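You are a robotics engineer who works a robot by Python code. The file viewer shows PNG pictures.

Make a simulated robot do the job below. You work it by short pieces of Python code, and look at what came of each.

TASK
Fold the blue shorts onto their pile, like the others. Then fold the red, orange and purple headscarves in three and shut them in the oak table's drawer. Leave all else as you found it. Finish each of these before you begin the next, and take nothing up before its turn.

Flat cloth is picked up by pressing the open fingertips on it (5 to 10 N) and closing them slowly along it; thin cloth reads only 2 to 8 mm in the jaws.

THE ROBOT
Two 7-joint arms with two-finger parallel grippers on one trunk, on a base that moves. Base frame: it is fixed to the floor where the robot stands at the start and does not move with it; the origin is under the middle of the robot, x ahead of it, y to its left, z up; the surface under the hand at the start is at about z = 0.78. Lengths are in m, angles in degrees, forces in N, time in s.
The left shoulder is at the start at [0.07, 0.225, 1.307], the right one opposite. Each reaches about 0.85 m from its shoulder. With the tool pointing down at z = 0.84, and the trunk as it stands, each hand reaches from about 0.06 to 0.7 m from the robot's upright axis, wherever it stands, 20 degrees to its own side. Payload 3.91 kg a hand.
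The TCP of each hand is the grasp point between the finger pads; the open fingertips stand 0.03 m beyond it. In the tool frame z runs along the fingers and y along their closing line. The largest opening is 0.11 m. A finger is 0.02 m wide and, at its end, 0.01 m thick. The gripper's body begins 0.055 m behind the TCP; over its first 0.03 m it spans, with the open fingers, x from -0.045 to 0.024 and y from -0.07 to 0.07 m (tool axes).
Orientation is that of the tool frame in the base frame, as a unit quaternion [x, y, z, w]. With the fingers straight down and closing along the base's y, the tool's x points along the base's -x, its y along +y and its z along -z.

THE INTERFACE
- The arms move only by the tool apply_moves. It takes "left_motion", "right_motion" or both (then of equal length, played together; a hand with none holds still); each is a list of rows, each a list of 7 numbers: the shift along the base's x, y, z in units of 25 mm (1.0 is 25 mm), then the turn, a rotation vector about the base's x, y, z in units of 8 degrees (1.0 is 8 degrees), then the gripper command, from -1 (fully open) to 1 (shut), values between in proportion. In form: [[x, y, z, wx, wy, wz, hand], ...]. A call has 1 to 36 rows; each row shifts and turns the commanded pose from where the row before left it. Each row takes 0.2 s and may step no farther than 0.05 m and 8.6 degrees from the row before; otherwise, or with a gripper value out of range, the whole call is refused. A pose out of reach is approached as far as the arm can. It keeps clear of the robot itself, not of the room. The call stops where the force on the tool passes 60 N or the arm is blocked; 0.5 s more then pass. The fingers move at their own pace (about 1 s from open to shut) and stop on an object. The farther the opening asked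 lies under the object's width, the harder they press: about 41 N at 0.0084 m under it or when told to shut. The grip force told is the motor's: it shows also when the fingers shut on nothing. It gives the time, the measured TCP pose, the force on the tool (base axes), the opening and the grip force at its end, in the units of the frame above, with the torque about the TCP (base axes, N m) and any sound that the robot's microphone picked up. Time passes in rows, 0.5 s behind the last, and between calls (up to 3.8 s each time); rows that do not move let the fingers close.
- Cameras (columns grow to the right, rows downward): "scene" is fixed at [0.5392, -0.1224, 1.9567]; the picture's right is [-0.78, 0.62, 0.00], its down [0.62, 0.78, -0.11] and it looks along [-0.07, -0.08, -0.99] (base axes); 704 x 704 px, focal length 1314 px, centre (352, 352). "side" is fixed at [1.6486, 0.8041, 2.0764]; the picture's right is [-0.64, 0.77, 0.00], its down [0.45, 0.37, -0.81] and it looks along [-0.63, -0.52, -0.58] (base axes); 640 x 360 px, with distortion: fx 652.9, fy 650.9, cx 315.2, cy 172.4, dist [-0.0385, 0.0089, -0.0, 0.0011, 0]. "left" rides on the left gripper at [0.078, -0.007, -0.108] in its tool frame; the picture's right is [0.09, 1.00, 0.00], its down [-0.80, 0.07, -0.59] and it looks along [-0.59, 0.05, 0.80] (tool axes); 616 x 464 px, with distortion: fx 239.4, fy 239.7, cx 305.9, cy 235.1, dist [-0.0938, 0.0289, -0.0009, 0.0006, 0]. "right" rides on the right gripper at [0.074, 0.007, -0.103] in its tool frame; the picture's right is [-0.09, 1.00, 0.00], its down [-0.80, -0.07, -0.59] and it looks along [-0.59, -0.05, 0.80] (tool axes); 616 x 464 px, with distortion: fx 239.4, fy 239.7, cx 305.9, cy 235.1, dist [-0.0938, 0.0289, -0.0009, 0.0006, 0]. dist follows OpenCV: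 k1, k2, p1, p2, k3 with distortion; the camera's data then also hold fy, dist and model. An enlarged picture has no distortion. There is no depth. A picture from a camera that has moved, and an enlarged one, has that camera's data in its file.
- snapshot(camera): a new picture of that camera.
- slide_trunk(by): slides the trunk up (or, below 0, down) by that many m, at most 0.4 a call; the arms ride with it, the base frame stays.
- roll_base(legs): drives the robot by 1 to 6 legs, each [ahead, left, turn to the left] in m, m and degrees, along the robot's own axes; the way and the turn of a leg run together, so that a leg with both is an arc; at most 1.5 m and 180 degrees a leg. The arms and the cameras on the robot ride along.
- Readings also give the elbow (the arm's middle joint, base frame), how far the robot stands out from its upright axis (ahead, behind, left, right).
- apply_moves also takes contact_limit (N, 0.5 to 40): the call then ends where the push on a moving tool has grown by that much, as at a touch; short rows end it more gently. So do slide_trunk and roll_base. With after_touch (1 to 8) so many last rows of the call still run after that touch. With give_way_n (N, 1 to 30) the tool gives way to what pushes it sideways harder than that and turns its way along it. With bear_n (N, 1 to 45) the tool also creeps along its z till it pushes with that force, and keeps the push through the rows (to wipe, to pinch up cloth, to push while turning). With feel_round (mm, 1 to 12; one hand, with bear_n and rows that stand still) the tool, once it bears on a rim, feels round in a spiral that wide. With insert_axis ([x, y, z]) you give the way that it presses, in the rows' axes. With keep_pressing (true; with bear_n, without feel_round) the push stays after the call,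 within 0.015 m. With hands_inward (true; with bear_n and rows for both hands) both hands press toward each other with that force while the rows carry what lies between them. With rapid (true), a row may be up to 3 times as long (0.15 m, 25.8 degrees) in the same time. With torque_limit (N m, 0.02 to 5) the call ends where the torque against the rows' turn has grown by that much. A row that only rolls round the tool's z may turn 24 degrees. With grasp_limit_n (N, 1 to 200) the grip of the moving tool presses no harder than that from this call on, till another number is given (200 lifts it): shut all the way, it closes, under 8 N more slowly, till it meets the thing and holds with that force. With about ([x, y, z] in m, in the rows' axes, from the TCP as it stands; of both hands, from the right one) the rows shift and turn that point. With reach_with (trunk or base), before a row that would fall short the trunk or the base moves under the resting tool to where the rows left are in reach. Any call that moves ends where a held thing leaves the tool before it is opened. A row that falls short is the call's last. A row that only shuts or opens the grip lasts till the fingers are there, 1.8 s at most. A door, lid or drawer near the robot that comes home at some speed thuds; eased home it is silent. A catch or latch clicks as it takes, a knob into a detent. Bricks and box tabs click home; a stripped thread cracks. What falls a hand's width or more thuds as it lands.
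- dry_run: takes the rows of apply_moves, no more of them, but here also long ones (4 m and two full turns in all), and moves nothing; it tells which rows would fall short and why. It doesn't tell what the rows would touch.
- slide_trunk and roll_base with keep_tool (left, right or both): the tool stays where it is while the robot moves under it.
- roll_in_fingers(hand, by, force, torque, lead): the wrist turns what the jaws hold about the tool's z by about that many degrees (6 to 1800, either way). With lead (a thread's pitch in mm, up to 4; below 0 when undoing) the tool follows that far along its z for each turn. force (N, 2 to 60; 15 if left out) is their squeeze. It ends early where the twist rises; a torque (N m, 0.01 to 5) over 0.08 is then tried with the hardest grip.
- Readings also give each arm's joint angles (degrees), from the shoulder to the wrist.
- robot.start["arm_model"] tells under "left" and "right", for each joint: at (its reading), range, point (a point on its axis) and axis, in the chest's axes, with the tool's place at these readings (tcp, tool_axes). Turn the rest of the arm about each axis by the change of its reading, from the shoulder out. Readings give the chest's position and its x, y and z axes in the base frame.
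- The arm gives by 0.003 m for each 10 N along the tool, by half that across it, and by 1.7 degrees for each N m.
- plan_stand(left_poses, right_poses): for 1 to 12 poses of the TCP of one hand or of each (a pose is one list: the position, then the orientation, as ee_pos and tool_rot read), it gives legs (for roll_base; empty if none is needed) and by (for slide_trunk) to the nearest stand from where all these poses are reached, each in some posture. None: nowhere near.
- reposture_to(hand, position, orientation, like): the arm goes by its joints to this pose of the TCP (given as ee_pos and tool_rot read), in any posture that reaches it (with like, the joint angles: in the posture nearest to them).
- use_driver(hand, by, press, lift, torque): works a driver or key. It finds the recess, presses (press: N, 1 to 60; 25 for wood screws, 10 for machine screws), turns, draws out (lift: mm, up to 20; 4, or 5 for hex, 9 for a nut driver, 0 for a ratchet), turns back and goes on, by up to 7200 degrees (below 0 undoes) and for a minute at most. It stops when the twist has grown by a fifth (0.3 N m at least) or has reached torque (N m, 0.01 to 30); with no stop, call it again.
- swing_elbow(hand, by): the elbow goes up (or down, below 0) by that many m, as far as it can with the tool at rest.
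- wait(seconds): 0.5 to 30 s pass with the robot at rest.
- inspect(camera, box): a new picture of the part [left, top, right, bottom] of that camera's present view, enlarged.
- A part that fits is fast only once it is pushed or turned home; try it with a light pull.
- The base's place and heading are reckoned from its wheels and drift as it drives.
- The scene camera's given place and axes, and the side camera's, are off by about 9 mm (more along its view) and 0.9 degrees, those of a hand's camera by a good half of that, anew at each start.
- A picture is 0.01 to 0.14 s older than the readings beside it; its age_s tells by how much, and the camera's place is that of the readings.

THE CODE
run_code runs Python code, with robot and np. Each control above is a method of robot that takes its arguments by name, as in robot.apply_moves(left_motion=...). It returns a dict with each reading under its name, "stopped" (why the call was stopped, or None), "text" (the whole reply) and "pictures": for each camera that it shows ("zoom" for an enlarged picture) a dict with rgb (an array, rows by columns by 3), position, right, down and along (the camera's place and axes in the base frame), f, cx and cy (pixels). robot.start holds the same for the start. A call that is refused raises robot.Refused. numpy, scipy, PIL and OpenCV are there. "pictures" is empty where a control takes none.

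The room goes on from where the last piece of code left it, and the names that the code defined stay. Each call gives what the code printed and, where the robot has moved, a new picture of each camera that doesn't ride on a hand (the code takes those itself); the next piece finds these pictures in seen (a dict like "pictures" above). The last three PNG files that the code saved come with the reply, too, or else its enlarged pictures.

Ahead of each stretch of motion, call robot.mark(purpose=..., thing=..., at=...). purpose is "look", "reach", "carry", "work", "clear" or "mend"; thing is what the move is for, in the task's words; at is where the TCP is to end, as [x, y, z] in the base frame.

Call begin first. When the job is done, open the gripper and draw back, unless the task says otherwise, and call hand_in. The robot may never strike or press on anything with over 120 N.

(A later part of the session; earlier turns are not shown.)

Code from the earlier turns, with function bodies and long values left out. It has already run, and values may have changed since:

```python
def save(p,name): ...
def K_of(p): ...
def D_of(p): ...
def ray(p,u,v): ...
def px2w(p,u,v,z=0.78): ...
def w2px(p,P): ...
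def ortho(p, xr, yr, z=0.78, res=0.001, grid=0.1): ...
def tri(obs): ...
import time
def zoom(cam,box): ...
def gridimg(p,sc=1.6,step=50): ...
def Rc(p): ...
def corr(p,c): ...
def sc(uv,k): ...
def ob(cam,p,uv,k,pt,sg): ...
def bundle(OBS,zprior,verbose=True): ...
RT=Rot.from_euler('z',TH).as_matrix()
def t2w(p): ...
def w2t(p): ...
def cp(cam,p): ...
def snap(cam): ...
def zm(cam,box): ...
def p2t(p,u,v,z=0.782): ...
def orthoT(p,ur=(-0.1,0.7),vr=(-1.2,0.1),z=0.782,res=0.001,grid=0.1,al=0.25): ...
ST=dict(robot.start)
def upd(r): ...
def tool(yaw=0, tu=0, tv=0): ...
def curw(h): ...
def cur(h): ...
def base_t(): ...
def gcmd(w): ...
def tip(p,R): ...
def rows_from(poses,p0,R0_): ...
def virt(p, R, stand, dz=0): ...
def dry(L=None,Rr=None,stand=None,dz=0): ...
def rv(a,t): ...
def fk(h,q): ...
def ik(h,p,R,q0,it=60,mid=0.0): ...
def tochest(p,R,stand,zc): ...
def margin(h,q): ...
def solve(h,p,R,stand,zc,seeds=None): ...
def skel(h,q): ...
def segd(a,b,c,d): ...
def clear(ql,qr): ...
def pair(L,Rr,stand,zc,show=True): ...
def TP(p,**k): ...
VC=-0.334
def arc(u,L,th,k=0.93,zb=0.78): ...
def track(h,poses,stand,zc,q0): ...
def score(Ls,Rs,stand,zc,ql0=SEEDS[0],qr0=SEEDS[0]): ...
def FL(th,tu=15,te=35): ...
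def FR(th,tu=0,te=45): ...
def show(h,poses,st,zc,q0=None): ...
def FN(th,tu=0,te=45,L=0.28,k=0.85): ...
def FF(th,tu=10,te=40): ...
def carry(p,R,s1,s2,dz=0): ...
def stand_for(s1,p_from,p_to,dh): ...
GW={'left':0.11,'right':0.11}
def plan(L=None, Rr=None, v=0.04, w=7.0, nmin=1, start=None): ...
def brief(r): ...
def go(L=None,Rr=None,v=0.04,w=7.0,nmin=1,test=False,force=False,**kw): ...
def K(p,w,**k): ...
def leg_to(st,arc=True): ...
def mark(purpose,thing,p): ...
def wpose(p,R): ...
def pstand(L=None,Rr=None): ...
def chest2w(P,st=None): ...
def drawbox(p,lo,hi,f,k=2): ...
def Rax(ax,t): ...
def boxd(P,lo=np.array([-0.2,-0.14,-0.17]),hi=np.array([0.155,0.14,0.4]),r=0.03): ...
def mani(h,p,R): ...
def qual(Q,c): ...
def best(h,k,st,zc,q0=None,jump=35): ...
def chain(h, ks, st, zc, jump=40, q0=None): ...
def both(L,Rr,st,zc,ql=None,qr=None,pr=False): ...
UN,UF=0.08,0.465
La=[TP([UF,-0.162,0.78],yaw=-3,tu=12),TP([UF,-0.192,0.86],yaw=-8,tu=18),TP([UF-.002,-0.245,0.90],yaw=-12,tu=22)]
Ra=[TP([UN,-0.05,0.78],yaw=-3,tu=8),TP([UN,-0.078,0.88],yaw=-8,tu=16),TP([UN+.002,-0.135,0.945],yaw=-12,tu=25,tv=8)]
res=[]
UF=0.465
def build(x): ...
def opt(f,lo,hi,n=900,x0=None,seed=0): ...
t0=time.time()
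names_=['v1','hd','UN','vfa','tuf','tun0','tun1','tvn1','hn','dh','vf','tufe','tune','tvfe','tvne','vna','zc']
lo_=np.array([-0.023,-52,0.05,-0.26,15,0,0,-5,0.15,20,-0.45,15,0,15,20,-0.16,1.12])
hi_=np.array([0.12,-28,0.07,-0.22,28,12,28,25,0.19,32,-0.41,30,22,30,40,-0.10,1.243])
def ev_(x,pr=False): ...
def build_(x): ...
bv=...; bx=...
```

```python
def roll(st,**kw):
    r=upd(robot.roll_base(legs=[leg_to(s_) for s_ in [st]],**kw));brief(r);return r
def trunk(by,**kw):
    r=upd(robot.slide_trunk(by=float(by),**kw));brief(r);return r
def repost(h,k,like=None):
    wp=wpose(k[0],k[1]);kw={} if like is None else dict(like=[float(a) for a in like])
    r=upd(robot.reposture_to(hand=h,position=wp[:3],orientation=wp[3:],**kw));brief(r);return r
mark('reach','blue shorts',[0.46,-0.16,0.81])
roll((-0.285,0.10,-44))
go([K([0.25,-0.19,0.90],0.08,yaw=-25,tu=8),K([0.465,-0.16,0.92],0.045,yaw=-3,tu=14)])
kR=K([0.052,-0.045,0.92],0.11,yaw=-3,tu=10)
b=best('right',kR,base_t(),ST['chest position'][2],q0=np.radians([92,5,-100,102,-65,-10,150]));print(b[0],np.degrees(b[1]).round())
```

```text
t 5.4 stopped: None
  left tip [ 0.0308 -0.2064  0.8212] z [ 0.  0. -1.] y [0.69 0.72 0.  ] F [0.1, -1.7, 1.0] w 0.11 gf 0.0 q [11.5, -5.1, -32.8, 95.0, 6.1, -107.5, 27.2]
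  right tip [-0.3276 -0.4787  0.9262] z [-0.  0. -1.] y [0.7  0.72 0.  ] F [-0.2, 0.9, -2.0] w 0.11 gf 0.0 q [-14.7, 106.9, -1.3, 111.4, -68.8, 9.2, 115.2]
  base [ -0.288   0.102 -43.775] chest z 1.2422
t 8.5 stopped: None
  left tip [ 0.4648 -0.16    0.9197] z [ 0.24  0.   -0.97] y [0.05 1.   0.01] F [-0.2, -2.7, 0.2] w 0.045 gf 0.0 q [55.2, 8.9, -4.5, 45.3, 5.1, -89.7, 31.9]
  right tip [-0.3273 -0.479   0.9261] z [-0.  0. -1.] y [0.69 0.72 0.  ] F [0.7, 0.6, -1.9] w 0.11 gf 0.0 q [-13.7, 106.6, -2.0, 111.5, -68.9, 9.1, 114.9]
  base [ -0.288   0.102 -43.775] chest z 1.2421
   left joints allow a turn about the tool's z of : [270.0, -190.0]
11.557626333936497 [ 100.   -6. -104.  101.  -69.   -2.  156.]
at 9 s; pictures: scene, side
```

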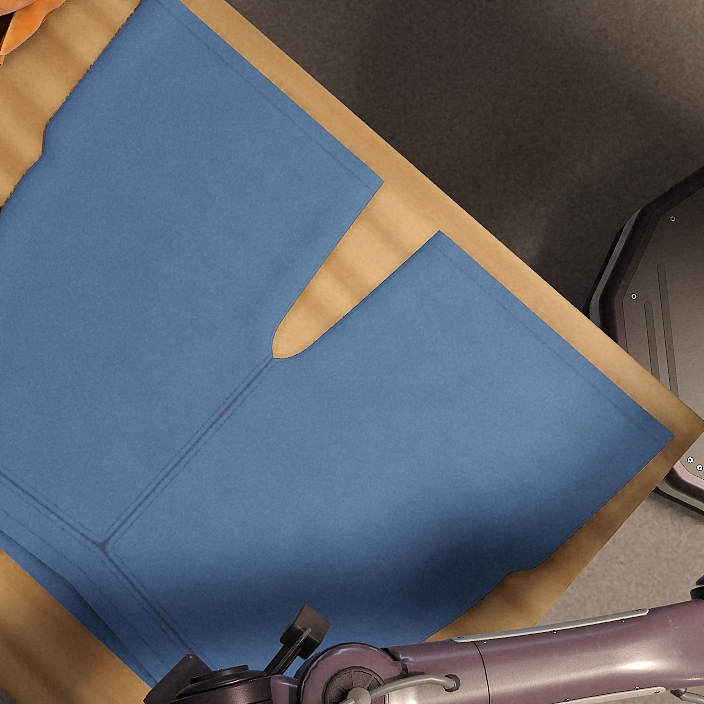

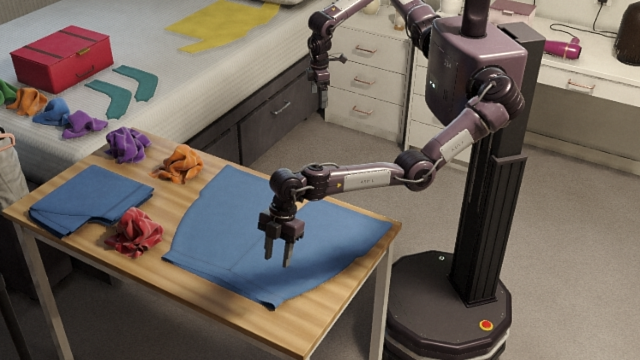

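```python
mark('reach','blue shorts',[0.05,-0.045,0.81])
repost('right',kR,like=[96,-2,-103,101,-68,-6,154])
trunk(-0.085)
pl=snap('left');pr_=snap('right')
save(pl,'a.png');save(pr_,'b.png')
save(np.hstack([orthoT(pl,(0.3,0.65),(-0.35,0.05),z=0.785,res=0.0007,grid=0.05),orthoT(pr_,(-0.1,0.25),(-0.3,0.1),res=0.0007,grid=0.05)]),'c.png')
```

```text
t 13.4 stopped: None
  left tip [ 0.467  -0.159   0.9194] z [ 0.24 -0.   -0.97] y [0.05 1.   0.01] F [-0.1, -1.6, 1.7] w 0.045 gf 0.1 q [55.3, 9.2, -4.2, 45.6, 2.0, -89.9, 34.6]
  right tip [ 0.0523 -0.0451  0.9206] z [ 0.17  0.   -0.98] y [0.05 1.   0.01] F [2.8, 1.2, -0.8] w 0.11 gf 0.1 q [95.7, -4.8, -99.7, 101.3, -74.1, -5.4, 154.8]
  base [ -0.288   0.102 -43.775] chest z 1.2409
t 14.9 stopped: None
  left tip [ 0.4661 -0.1587  0.8359] z [ 0.24 -0.   -0.97] y [0.05 1.   0.01] F [1.0, -1.5, 1.1] w 0.045 gf 0.1 q [55.2, 9.2, -4.3, 45.8, 2.5, -90.0, 34.2]
  right tip [ 0.0519 -0.0448  0.8362] z [ 0.17  0.   -0.99] y [0.05 1.   0.01] F [1.9, 2.0, -1.0] w 0.11 gf 0.1 q [96.1, -4.9, -100.1, 101.3, -73.7, -5.1, 154.9]
  base [ -0.288   0.102 -43.775] chest z 1.1566
Traceback (most recent call last):
  File "code25", line 7, in <module>
    save(np.hstack([orthoT(pl,(0.3,0.65),(-0.35,0.05),z=0.785,res=0.0007,grid=0.05),orthoT(pr_,(-0.1,0.25),(-0.3,0.1),res=0.0007,grid=0.05)]),'c.png')
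         ~~~~~~~~~^^^^^^^^^^^^^^^^^^^^^^^^^^^^^^^^^^^^^^^^^^^^^^^^^^^^^^^^^^^^^^^^^^^^^^^^^^^^^^^^^^^^^^^^^^^^^^^^^^^^^^^^^^^^^^^^^^^^^^^^^^^
ValueError: all the input array dimensions except for the concatenation axis must match exactly, but along dimension 0, the array at index 0 has size 501 and the array at index 1 has size 500
at 15 s; pictures: scene, side, a.png, b.png
```

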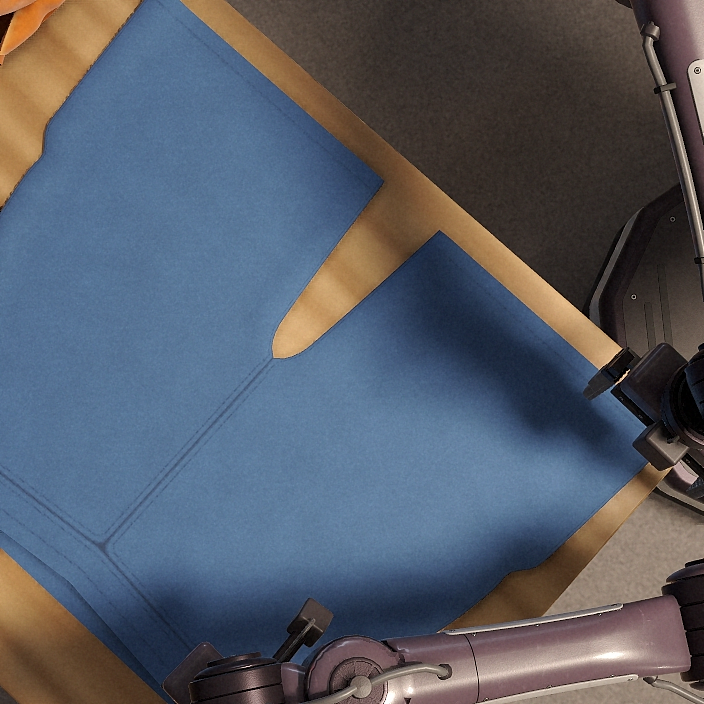

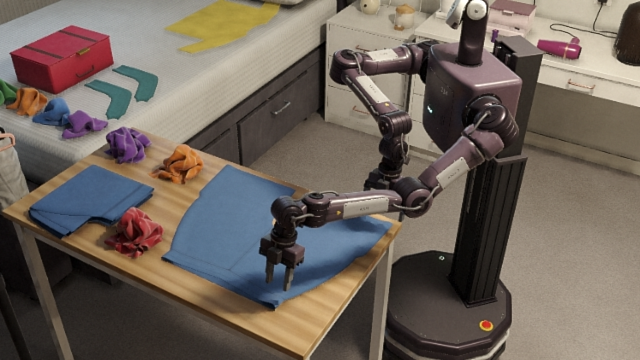

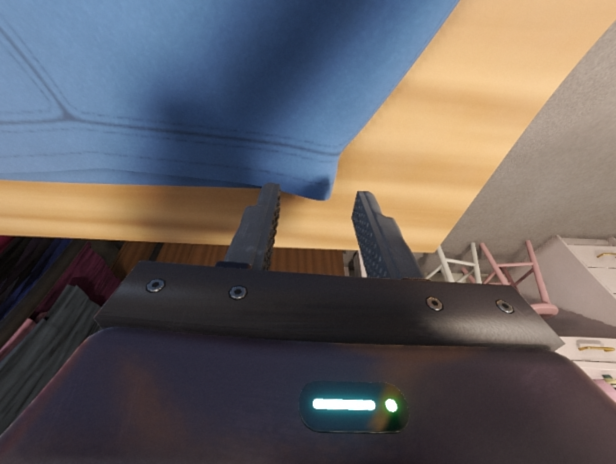

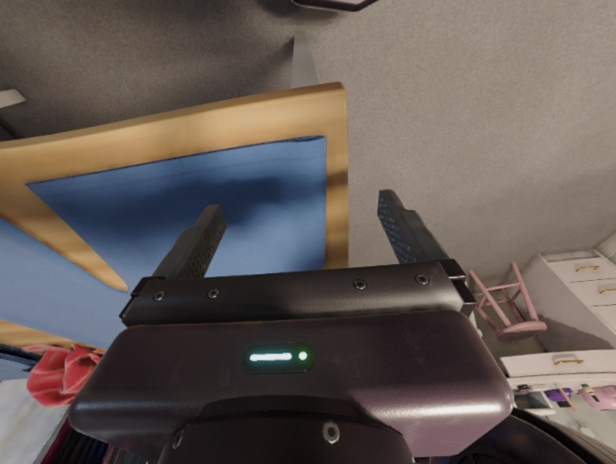

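```python
def hcat(ims):
    H=max(i.shape[0] for i in ims);return np.hstack([np.pad(i,((0,H-i.shape[0]),(0,4),(0,0))) for i in ims])
save(hcat([orthoT(pl,(0.3,0.65),(-0.35,0.05),z=0.785,res=0.0007,grid=0.05),orthoT(pr_,(-0.1,0.25),(-0.35,0.05),res=0.0007,grid=0.05)]),'c.png')
print('D',p2t(pl,73,118),'T2',p2t(pl,435,251,.78),'WL',p2t(pl,327,200,.79),'band',p2t(pl,339,156,.787))
print('T1',p2t(pr_,346,89,.78),'H',p2t(pr_,326,137,.785),'B',p2t(pr_,26,184))
```

```text
D [ 0.44000587 -0.33546103  0.782     ] T2 [ 0.58816505 -0.00791936  0.78      ] WL [ 0.5052034 -0.1468859  0.79     ] band [ 0.46354568 -0.14175955  0.787     ]
T1 [-0.00481484 -0.00209444  0.78      ] H [ 0.02586976 -0.01931758  0.785     ] B [ 0.02287532 -0.29653669  0.782     ]
at 15 s; pictures: c.png
```

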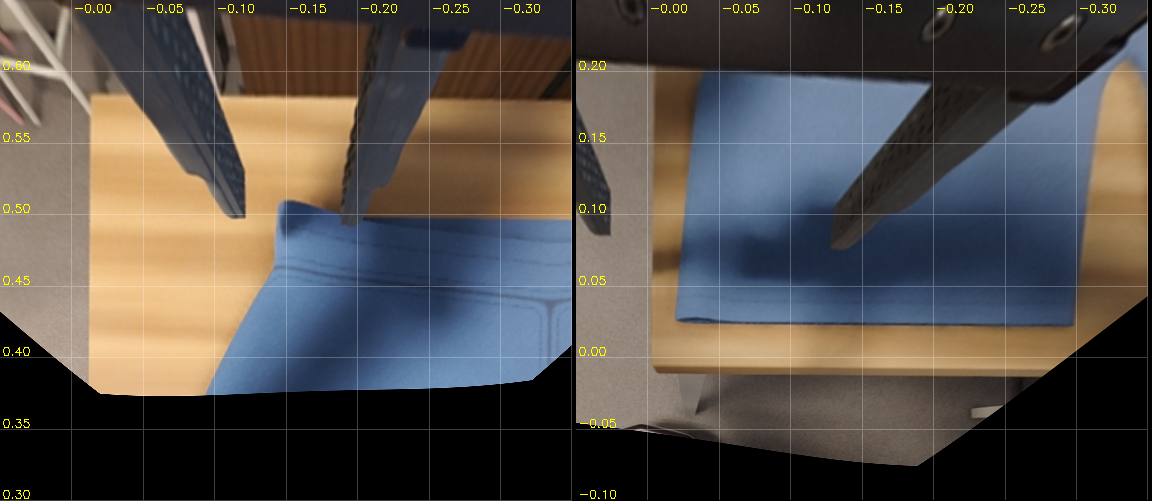

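```python
def press(hands,n=6,f=8):
    r=upd(robot.apply_moves(**{h+'_motion':[[0,0,0,0,0,0,gcmd(GW[h])]]*n for h in hands},bear_n=f));brief(r);return r
def pinch(shift,n=8,f=8,pre=0,end=2,**kw):
    # shift: hand -> table-frame shift of the TCP while the fingers close
    mo={}
    for h,d in shift.items():
        w0=GW[h];dd=RT@np.array(d,float)/0.025/n
        mo[h+'_motion']=[[0,0,0,0,0,0,gcmd(w0)]]*pre+[[float(dd[0]),float(dd[1]),float(dd[2]),0,0,0,gcmd(w0*(1-(i+1)/n)) if w0*(1-(i+1)/n)>0.0115 else 1.0] for i in range(n)]+[[0,0,0,0,0,0,1.0]]*end
        GW[h]=0.0
    r=upd(robot.apply_moves(**mo,bear_n=f,**kw));brief(r);return r
mark('reach','blue shorts',[0.462,-0.166,0.81])
go([K([0.470,-0.166,0.792],0.042,yaw=-3,tu=14)],[K([0.057,-0.044,0.792],0.042,yaw=-3,tu=10)],v=0.012,nmin=6)
press(['left','right'])
save(hcat([snap('left')['rgb'],snap('right')['rgb']]),'a.png')
```

```text
t 17.3 stopped: None
  left tip [ 0.4689 -0.1653  0.7917] z [ 0.25 -0.   -0.97] y [0.05 1.   0.01] F [0.2, -0.7, 2.0] w 0.0421 gf 0.0 q [55.8, 8.3, -5.1, 37.7, 3.0, -82.4, 34.8]
  right tip [ 0.0575 -0.0443  0.7913] z [ 0.18  0.   -0.98] y [0.05 1.   0.01] F [0.8, -0.3, -0.5] w 0.0421 gf 0.1 q [91.4, -6.4, -104.9, 97.4, -69.5, -9.4, 151.9]
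  base [ -0.288   0.102 -43.775] chest z 1.1565
   left joints allow a turn about the tool's z of : [250.0, -180.0]
   right joints allow a turn about the tool's z of : [20.0, -160.0]
t 18.7 stopped: None
  left tip [ 0.47   -0.1659  0.7853] z [ 0.25 -0.   -0.97] y [0.05 1.   0.01] F [-0.8, -0.4, 6.8] w 0.0421 gf 0.0 q [56.6, 8.1, -5.1, 35.3, 3.0, -80.6, 34.8]
  right tip [ 0.0586 -0.0442  0.784 ] z [ 0.18 -0.   -0.98] y [0.05 1.   0.01] F [1.7, -0.4, 8.4] w 0.0421 gf 0.0 q [90.6, -7.0, -105.8, 96.2, -69.1, -10.1, 151.4]
  base [ -0.288   0.102 -43.775] chest z 1.1567
   left_mean force : [0.06, -1.13, 2.93]
   right_mean force : [1.23, -0.18, 4.05]
   left joints allow a turn about the tool's z of : [250.0, -170.0]
   right joints allow a turn about the tool's z of : [30.0, -150.0]
at 19 s; pictures: scene, side, a.png
```

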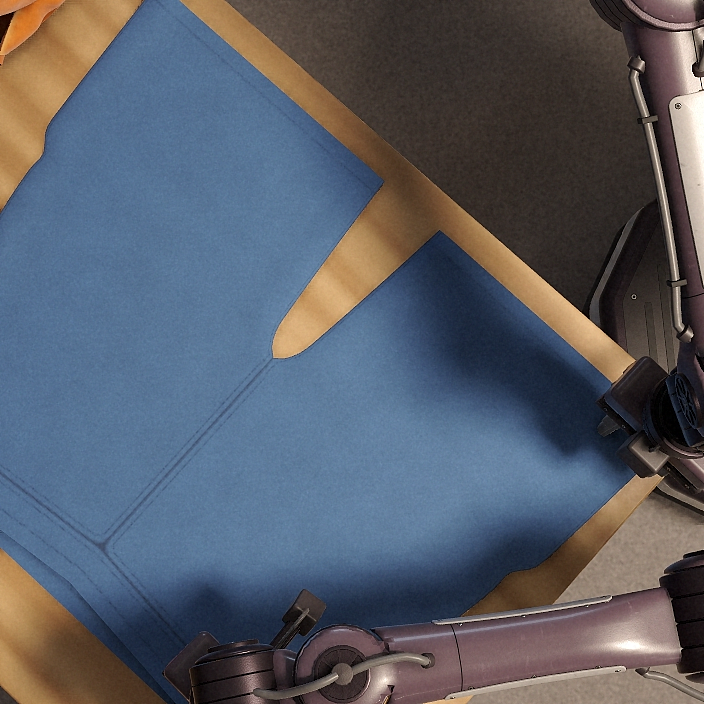

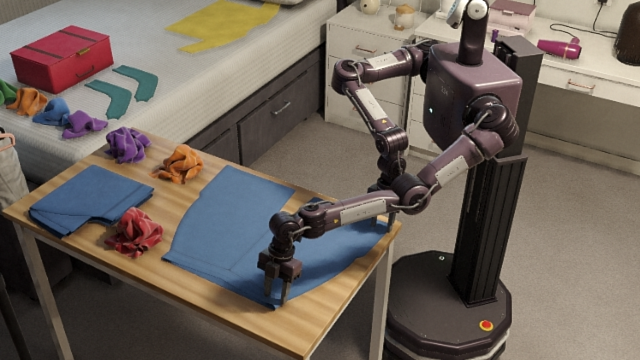

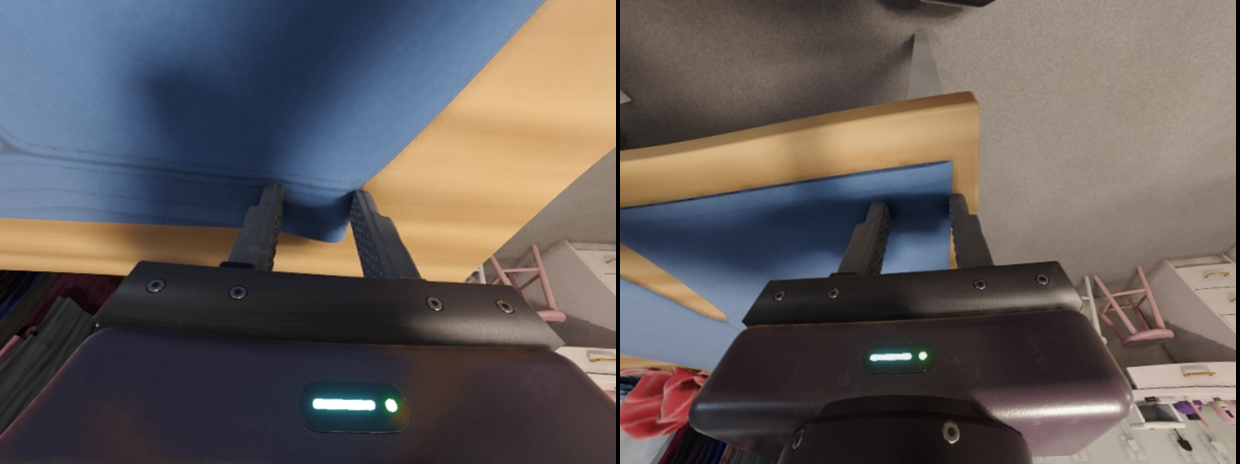

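```python
mark('reach','blue shorts',[0.462,-0.178,0.812])
pinch({'left':[0,-0.012,0],'right':[0,-0.012,0]},n=7)
save(hcat([zm('left',[200,120,420,290])['rgb'],zm('right',[180,120,400,290])['rgb']]),'a.png')
save(zm('side',[230,190,420,330]),'b.png')
```

```text
t 20.7 stopped: None
  left tip [ 0.4711 -0.1765  0.7853] z [ 0.25 -0.   -0.97] y [0.05 1.   0.01] F [-0.7, 1.5, 7.5] w 0.0086 gf 26.2 q [60.5, 7.1, -6.0, 28.4, 3.3, -77.8, 35.6]
  right tip [ 0.0598 -0.0546  0.7841] z [ 0.18  0.   -0.98] y [0.05 1.   0.01] F [0.4, 3.1, 8.3] w 0.006 gf 13.6 q [90.6, -5.1, -105.9, 96.5, -68.4, -9.8, 149.7]
  base [ -0.288   0.102 -43.775] chest z 1.1566
   left_mean force : [-0.73, 1.41, 7.52]
   right_mean force : [0.43, 2.98, 8.32]
   left joints allow a turn about the tool's z of : [240.0, -160.0]
   right joints allow a turn about the tool's z of : [30.0, -160.0]
at 21 s; pictures: scene, side, a.png, b.png
```

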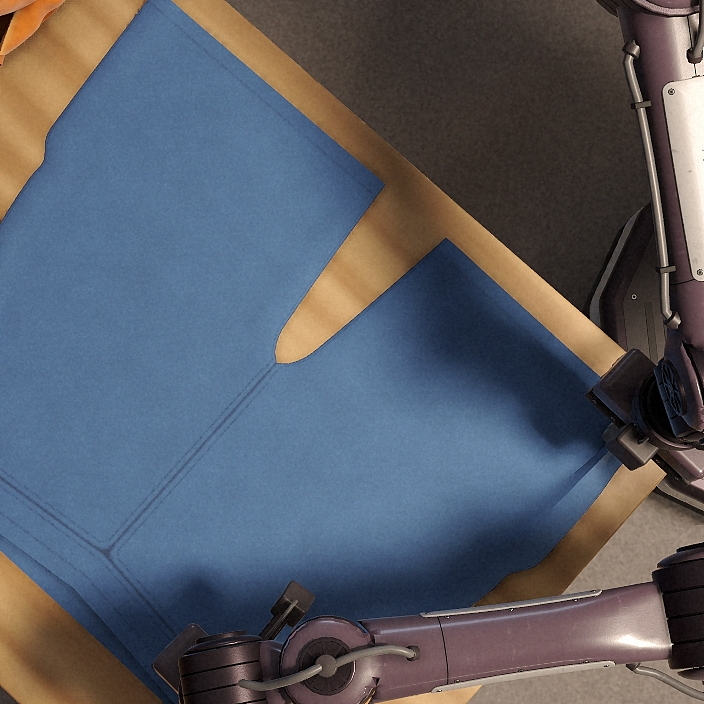

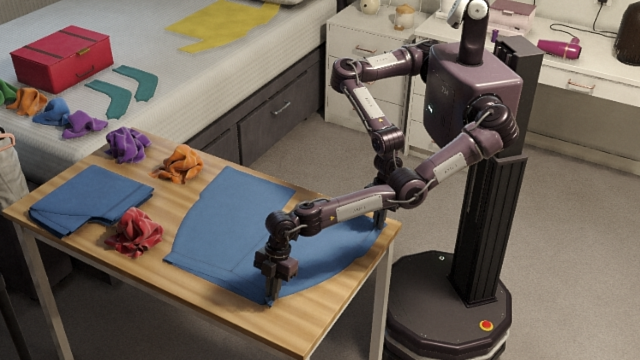

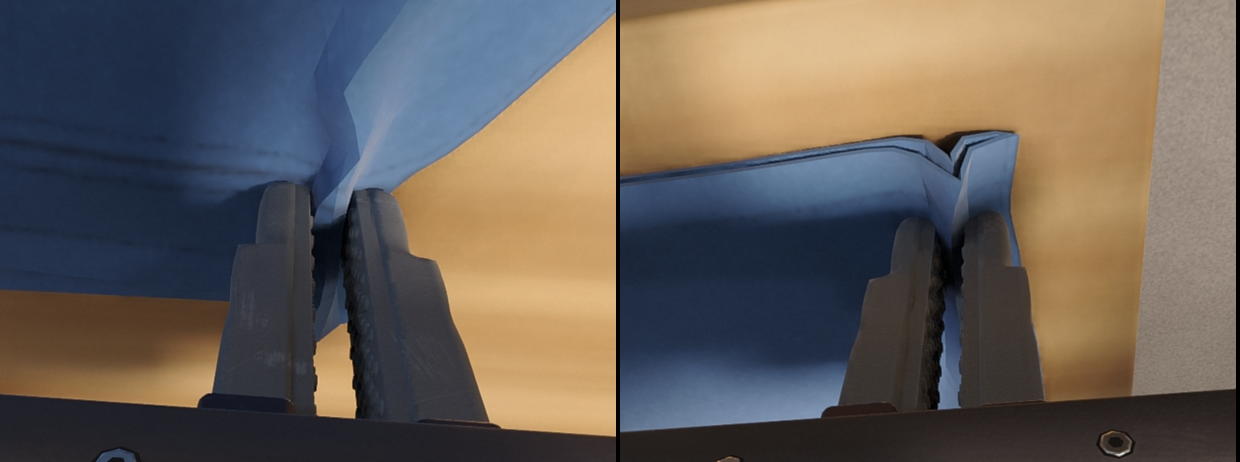

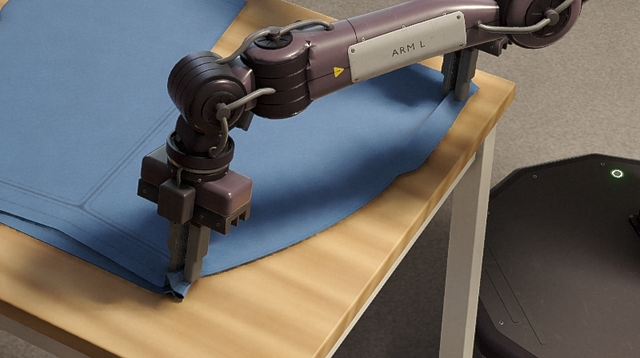

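```python
VC=-0.329
mark('work','blue shorts',[0.46,-0.235,0.92])
go([K([0.471,-0.187,0.83],0,yaw=-5,tu=17),K([0.470,-0.205,0.865],0,yaw=-8,tu=20),K([0.468,-0.232,0.89],0,yaw=-12,tu=23)],
   [K([0.060,-0.066,0.84],0,yaw=-5,tu=12,tv=5),K([0.061,-0.087,0.895],0,yaw=-8,tu=14,tv=12),K([0.064,-0.122,0.945],0,yaw=-12,tu=16,tv=20)],v=0.022)
save(zm('side',[150,140,420,330]),'b.png')
save(hcat([snap('left')['rgb'],snap('right')['rgb']]),'a.png')
```

```text
t 23.3 stopped: None
  left tip [ 0.468  -0.2342  0.8869] z [ 0.39 -0.   -0.92] y [0.2  0.98 0.08] F [0.4, -0.2, 0.5] w 0.0083 gf 25.4 q [66.7, 4.8, -16.0, 33.5, 2.7, -83.5, 33.4]
  right tip [ 0.0633 -0.1243  0.9412] z [ 0.26  0.33 -0.91] y [0.15 0.91 0.38] F [2.2, 0.8, -3.6] w 0.0042 gf 40.9 q [96.4, 23.0, -86.9, 106.7, -68.5, 11.4, 145.7]
  base [ -0.288   0.102 -43.775] chest z 1.1567
   left joints allow a turn about the tool's z of : [240.0, -170.0]
   right joints allow a turn about the tool's z of : [30.0, -350.0]
at 24 s; pictures: scene, side, b.png, a.png
```

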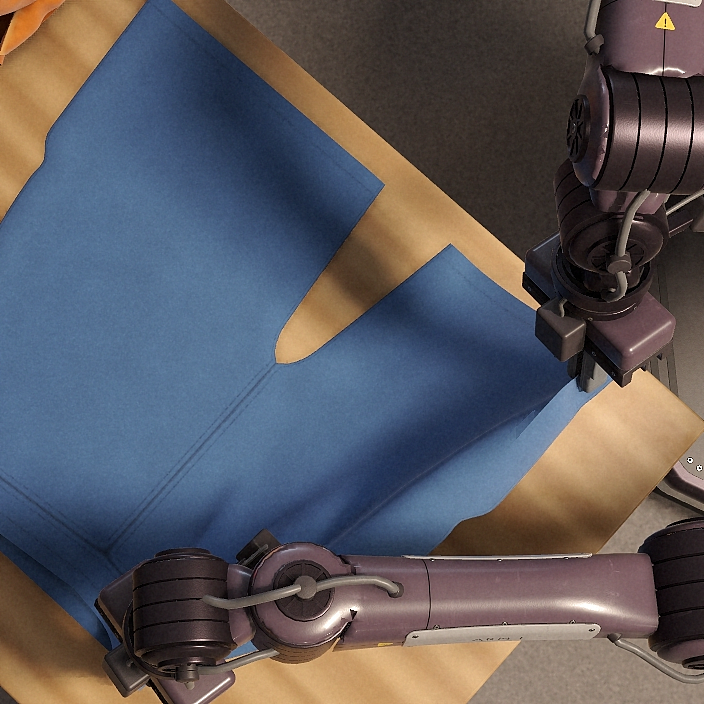

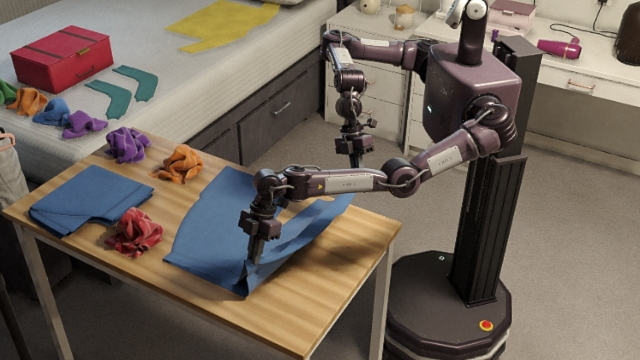

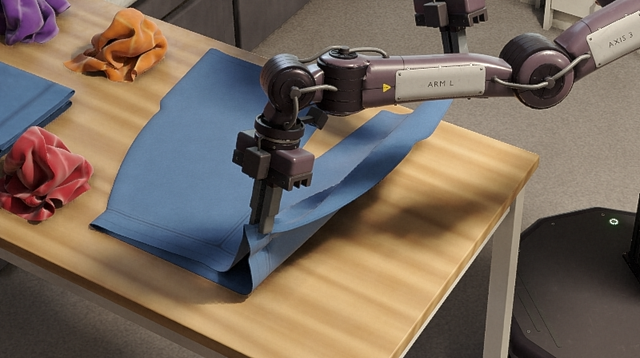

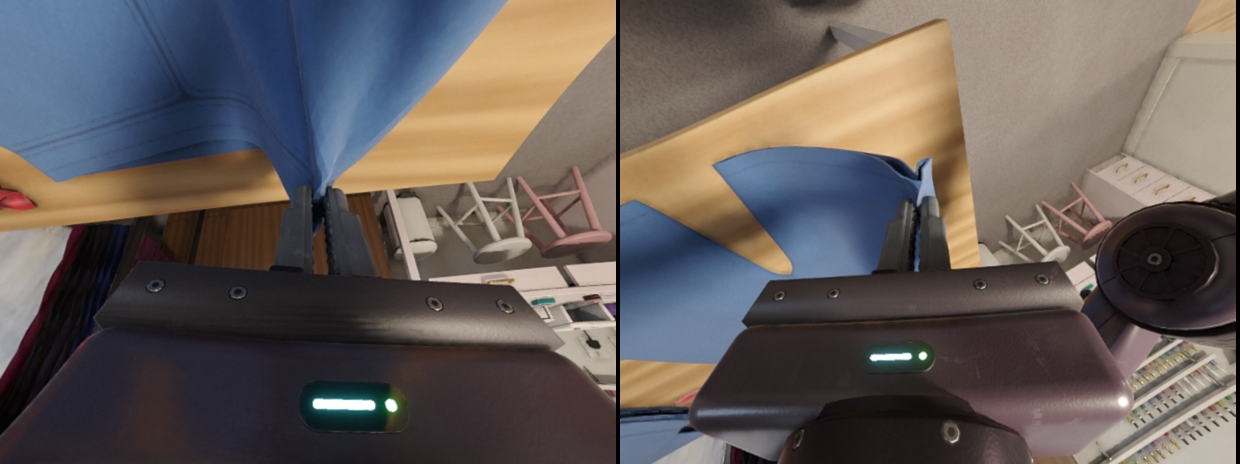

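```python
def tipof(h): p,R=cur(h);return p+0.03*R[:,2]
s1=tuple(base_t());s2=stand_for(s1,tipof('left'),[0.468,-0.425],30.0)
print(np.round(s2,3),carry(tipof('right'),np.eye(3),s1,s2)[0].round(3),leg_to(s2))
Lb=[K([0.469,-0.46,0.86],0,yaw=12,tu=27,tv=12),K([0.470,-0.485,0.825],0,yaw=7,tu=28,tv=17),K([0.470,-0.493,0.80],0,yaw=3,tu=28,tv=20)]
Rb=[K([0.062,-0.578,0.895],0,yaw=12,tu=15,tv=30),K([0.061,-0.603,0.84],0,yaw=7,tu=13,tv=38),K([0.060,-0.612,0.80],0,yaw=3,tu=12,tv=42)]
print(both(Lb,Rb,s2,1.157,pr=True))
mark('work','blue shorts',[0.46,-0.43,0.915])
roll(s2)
save(zm('side',[150,140,420,330]),'b.png')
save(hcat([snap('left')['rgb'],snap('right')['rgb']]),'a.png')
go(Lb,Rb,v=0.02,test=True)
```

```text
[ -0.355  -0.512 -13.775] [ 0.063 -0.532  0.941] [0.23977226595948667, -0.576636069490368, 30.0]
(-99, np.float64(25.646654736159363), -1)
t 27.5 stopped: None
  left tip [ 0.463  -0.4259  0.8866] z [ 0.33  0.19 -0.92] y [-0.32  0.94  0.08] F [0.6, -1.1, 2.0] w 0.0083 gf 25.6 q [66.6, 4.8, -15.9, 33.7, 2.7, -83.6, 33.4]
  right tip [ 0.0581 -0.5346  0.9404] z [ 0.06  0.42 -0.91] y [-0.32  0.87  0.38] F [0.4, 0.7, -3.1] w 0.0042 gf 40.9 q [96.3, 22.9, -86.9, 106.7, -68.5, 11.3, 145.8]
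  base [ -0.357  -0.518 -13.575] chest z 1.1566
rows 11 DRY: left hand would fall short: row 9, 10 (row 9: the arm is stretched; short by 0.011 m and 2.0 degrees; the last pose is in reach with the trunk moved by -0.1 m; with reach_with the robot looks for a place from which the rows are in reach)
at 28 s; pictures: scene, side, b.png, a.png
```

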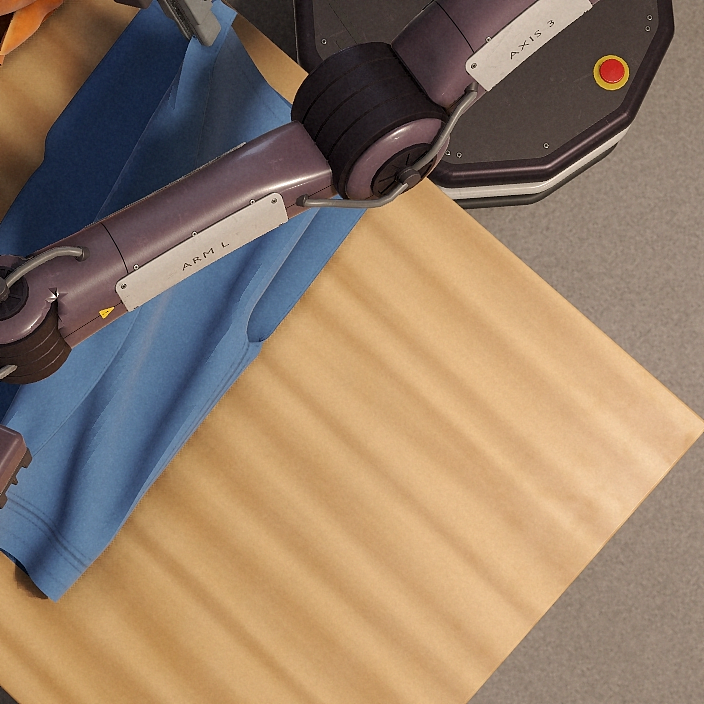

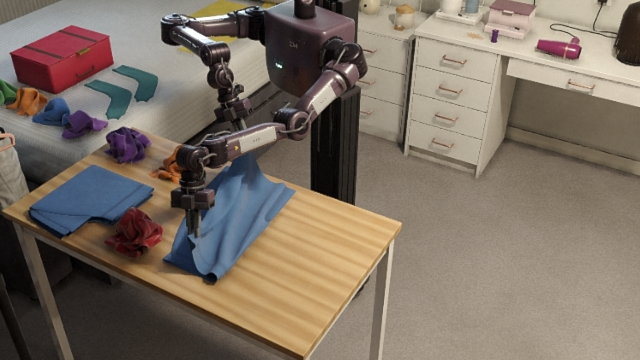

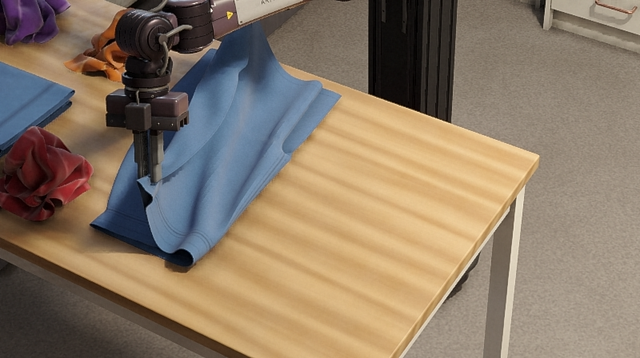

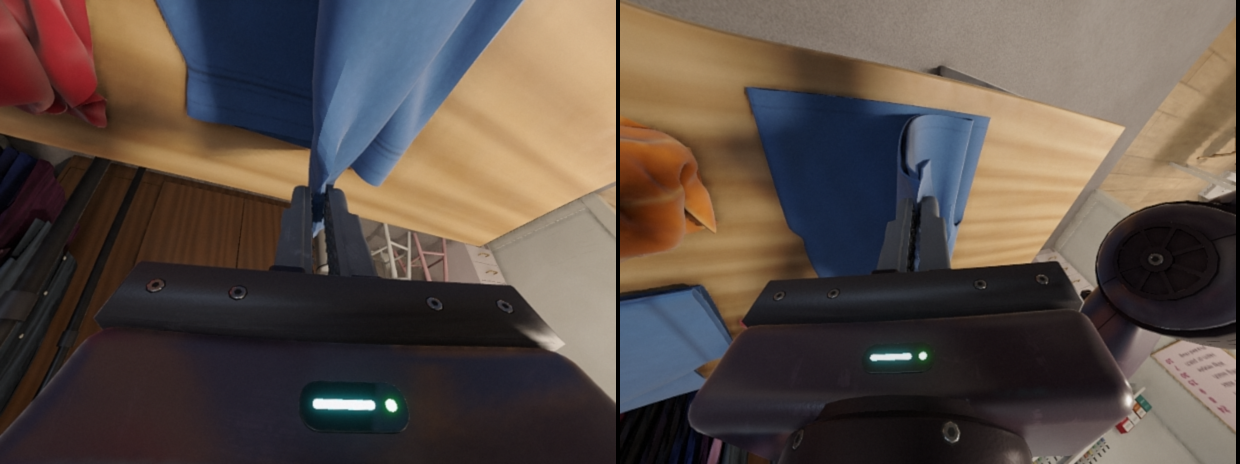

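```python
pl=snap('left');pr_=snap('right');ps=snap('scene')
save(hcat([orthoT(pl,(0.25,0.65),(-0.7,-0.25),z=0.783,res=0.0008,grid=0.05),orthoT(pr_,(-0.1,0.3),(-0.75,-0.25),res=0.0008,grid=0.05)]),'c.png')
save(orthoT(ps,(-0.05,0.6),(-0.75,0.0),res=0.0009,grid=0.05),'b.png')
print('WR',p2t(pl,188,118,.784),'G',p2t(pr_,127,88,.783),'A',p2t(pr_,370,118),'T1',p2t(pr_,504,128,.78),'T2',p2t(pl,482,246,.78))
for dz in (0,-0.03,-0.05):
  for tu in (25,30,35):
    print(dz,tu,[round(float(chain('left',[K([0.468,-0.493,0.80],0,yaw=3,tu=tu,tv=tv)],base_t(),1.157+dz)[0]),1) for tv in (10,20,30)])
```

```text
WR [ 0.50822066 -0.52144603  0.784     ] G [ 0.0301772  -0.64637296  0.783     ] A [ 0.02579547 -0.36522467  0.782     ] T1 [-0.00584439 -0.00525138  0.78      ] T2 [0.58664622 0.00734829 0.78      ]
0 25 [-99.0, -99.0, -99.0]
0 30 [20.4, -99.0, -99.0]
0 35 [24.7, 14.4, -99.0]
-0.03 25 [-99.0, -99.0, -99.0]
-0.03 30 [22.9, -99.0, -99.0]
-0.03 35 [26.1, 20.8, -99.0]
-0.05 25 [17.4, -99.0, -99.0]
-0.05 30 [23.8, 13.6, -99.0]
-0.05 35 [26.7, 21.9, -99.0]
at 28 s; pictures: c.png, b.png
```

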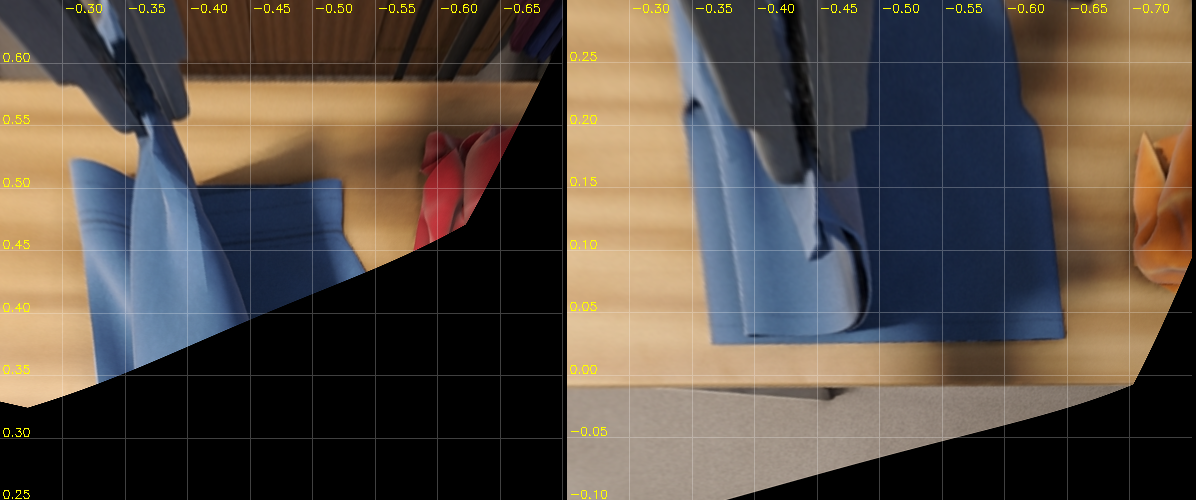

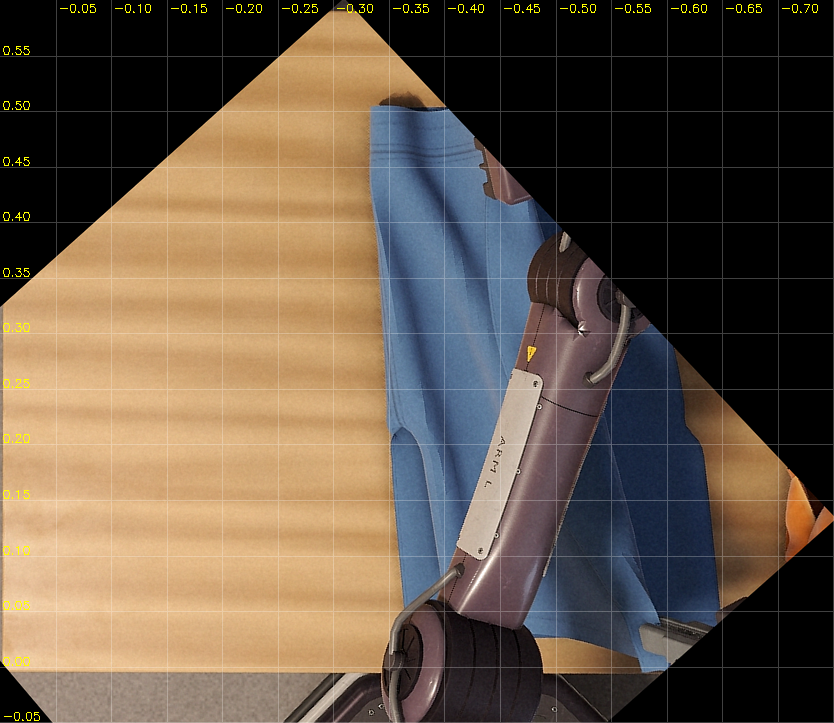

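```python
Lb=[K([0.467,-0.456,0.86],0,yaw=12,tu=27,tv=12),K([0.469,-0.478,0.828],0,yaw=7,tu=32,tv=14),K([0.469,-0.486,0.803],0,yaw=3,tu=34,tv=15)]
Rb=[K([0.061,-0.572,0.895],0,yaw=12,tu=12,tv=30),K([0.062,-0.598,0.84],0,yaw=7,tu=11,tv=38),K([0.063,-0.608,0.802],0,yaw=3,tu=10,tv=42)]
mark('work','blue shorts',[0.452,-0.494,0.827])
go(Lb,Rb,v=0.02)
save(zm('side',[120,140,330,300]),'b.png')
save(hcat([snap('left')['rgb'],snap('right')['rgb']]),'a.png')
```

```text
t 31.1 stopped: None
  left tip [ 0.4687 -0.4859  0.8028] z [ 0.55  0.25 -0.8 ] y [-0.12  0.97  0.22] F [0.7, -2.3, 3.9] w 0.0083 gf 25.6 q [59.5, 1.8, -33.6, 31.2, 5.9, -64.9, 33.8]
  right tip [ 0.0629 -0.6075  0.8016] z [ 0.16  0.66 -0.73] y [-0.12  0.75  0.65] F [-1.0, 3.0, -1.9] w 0.0042 gf 41.1 q [71.4, 45.8, -93.0, 107.4, -41.6, 6.3, 129.4]
  base [ -0.357  -0.518 -13.575] chest z 1.1571
   left joints allow a turn about the tool's z of : [250.0, -170.0]
   right joints allow a turn about the tool's z of : [50.0, -320.0]
at 31 s; pictures: scene, side, b.png, a.png
```

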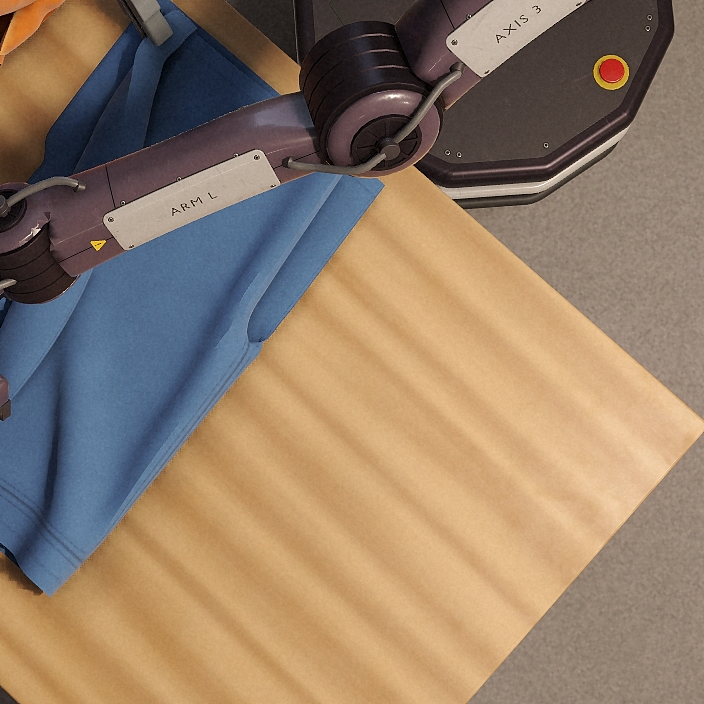

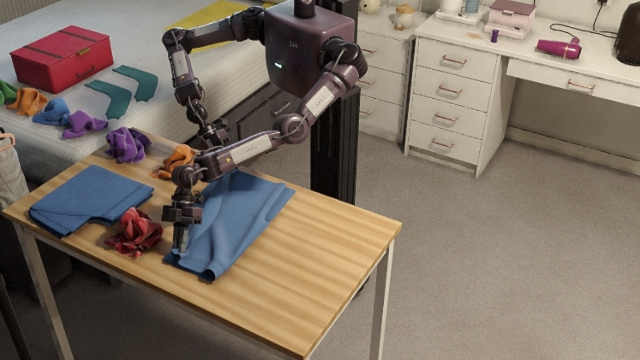

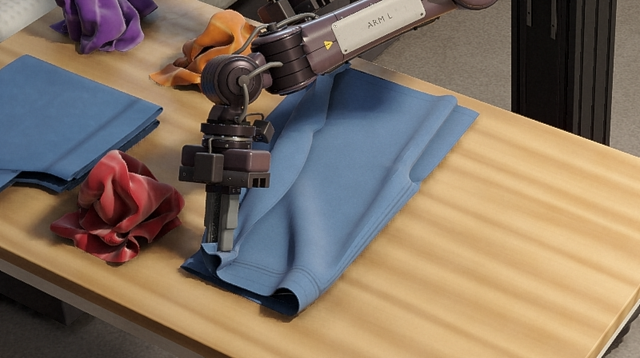

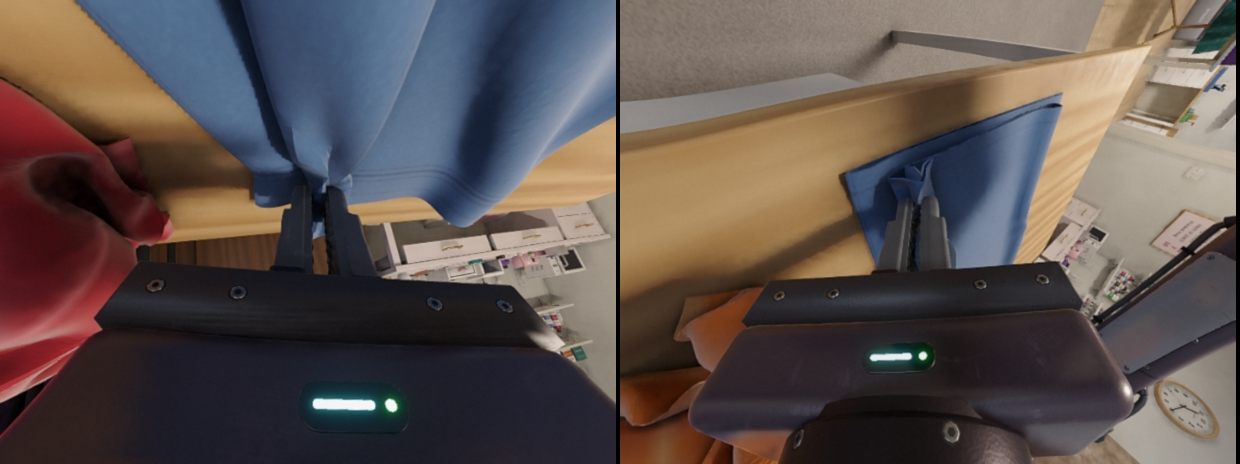

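```python
def rel(h,d,w,R=None):
    p,Q=cur(h);return (p+np.array(d,float),Q if R is None else R,w)
def grip(ws,n=3,shift=None):
    mo={}
    for h,w in ws.items():
        d=RT@np.array((shift or {}).get(h,[0,0,0]),float)/0.025/n
        mo[h+'_motion']=[[float(d[0]),float(d[1]),float(d[2]),0,0,0,gcmd(w)]]*n;GW[h]=w
    r=upd(robot.apply_moves(**mo));brief(r);return r
mark('clear','blue shorts',[0.44,-0.52,0.90])
grip({'left':0.04,'right':0.04},n=4,shift={'left':[0,0.004,0.005],'right':[0,0.008,0.012]})
save(zm('side',[120,140,330,300]),'b.png')
save(hcat([snap('left')['rgb'],snap('right')['rgb']]),'a.png')
```

```text
t 32.2 stopped: None
  left tip [ 0.468  -0.4816  0.8076] z [ 0.55  0.25 -0.8 ] y [-0.12  0.97  0.22] F [1.3, -0.3, 1.2] w 0.0403 gf 0.1 q [58.6, 2.8, -33.2, 33.8, 5.8, -66.3, 33.3]
  right tip [ 0.0633 -0.5997  0.8138] z [ 0.16  0.66 -0.73] y [-0.11  0.75  0.65] F [-1.6, 2.3, -2.9] w 0.04 gf 0.1 q [72.1, 45.3, -91.9, 108.8, -42.6, 5.3, 131.8]
  base [ -0.357  -0.518 -13.575] chest z 1.1571
   left joints allow a turn about the tool's z of : [260.0, -180.0]
   right joints allow a turn about the tool's z of : [40.0, -320.0]
at 32 s; pictures: scene, side, b.png, a.png
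```

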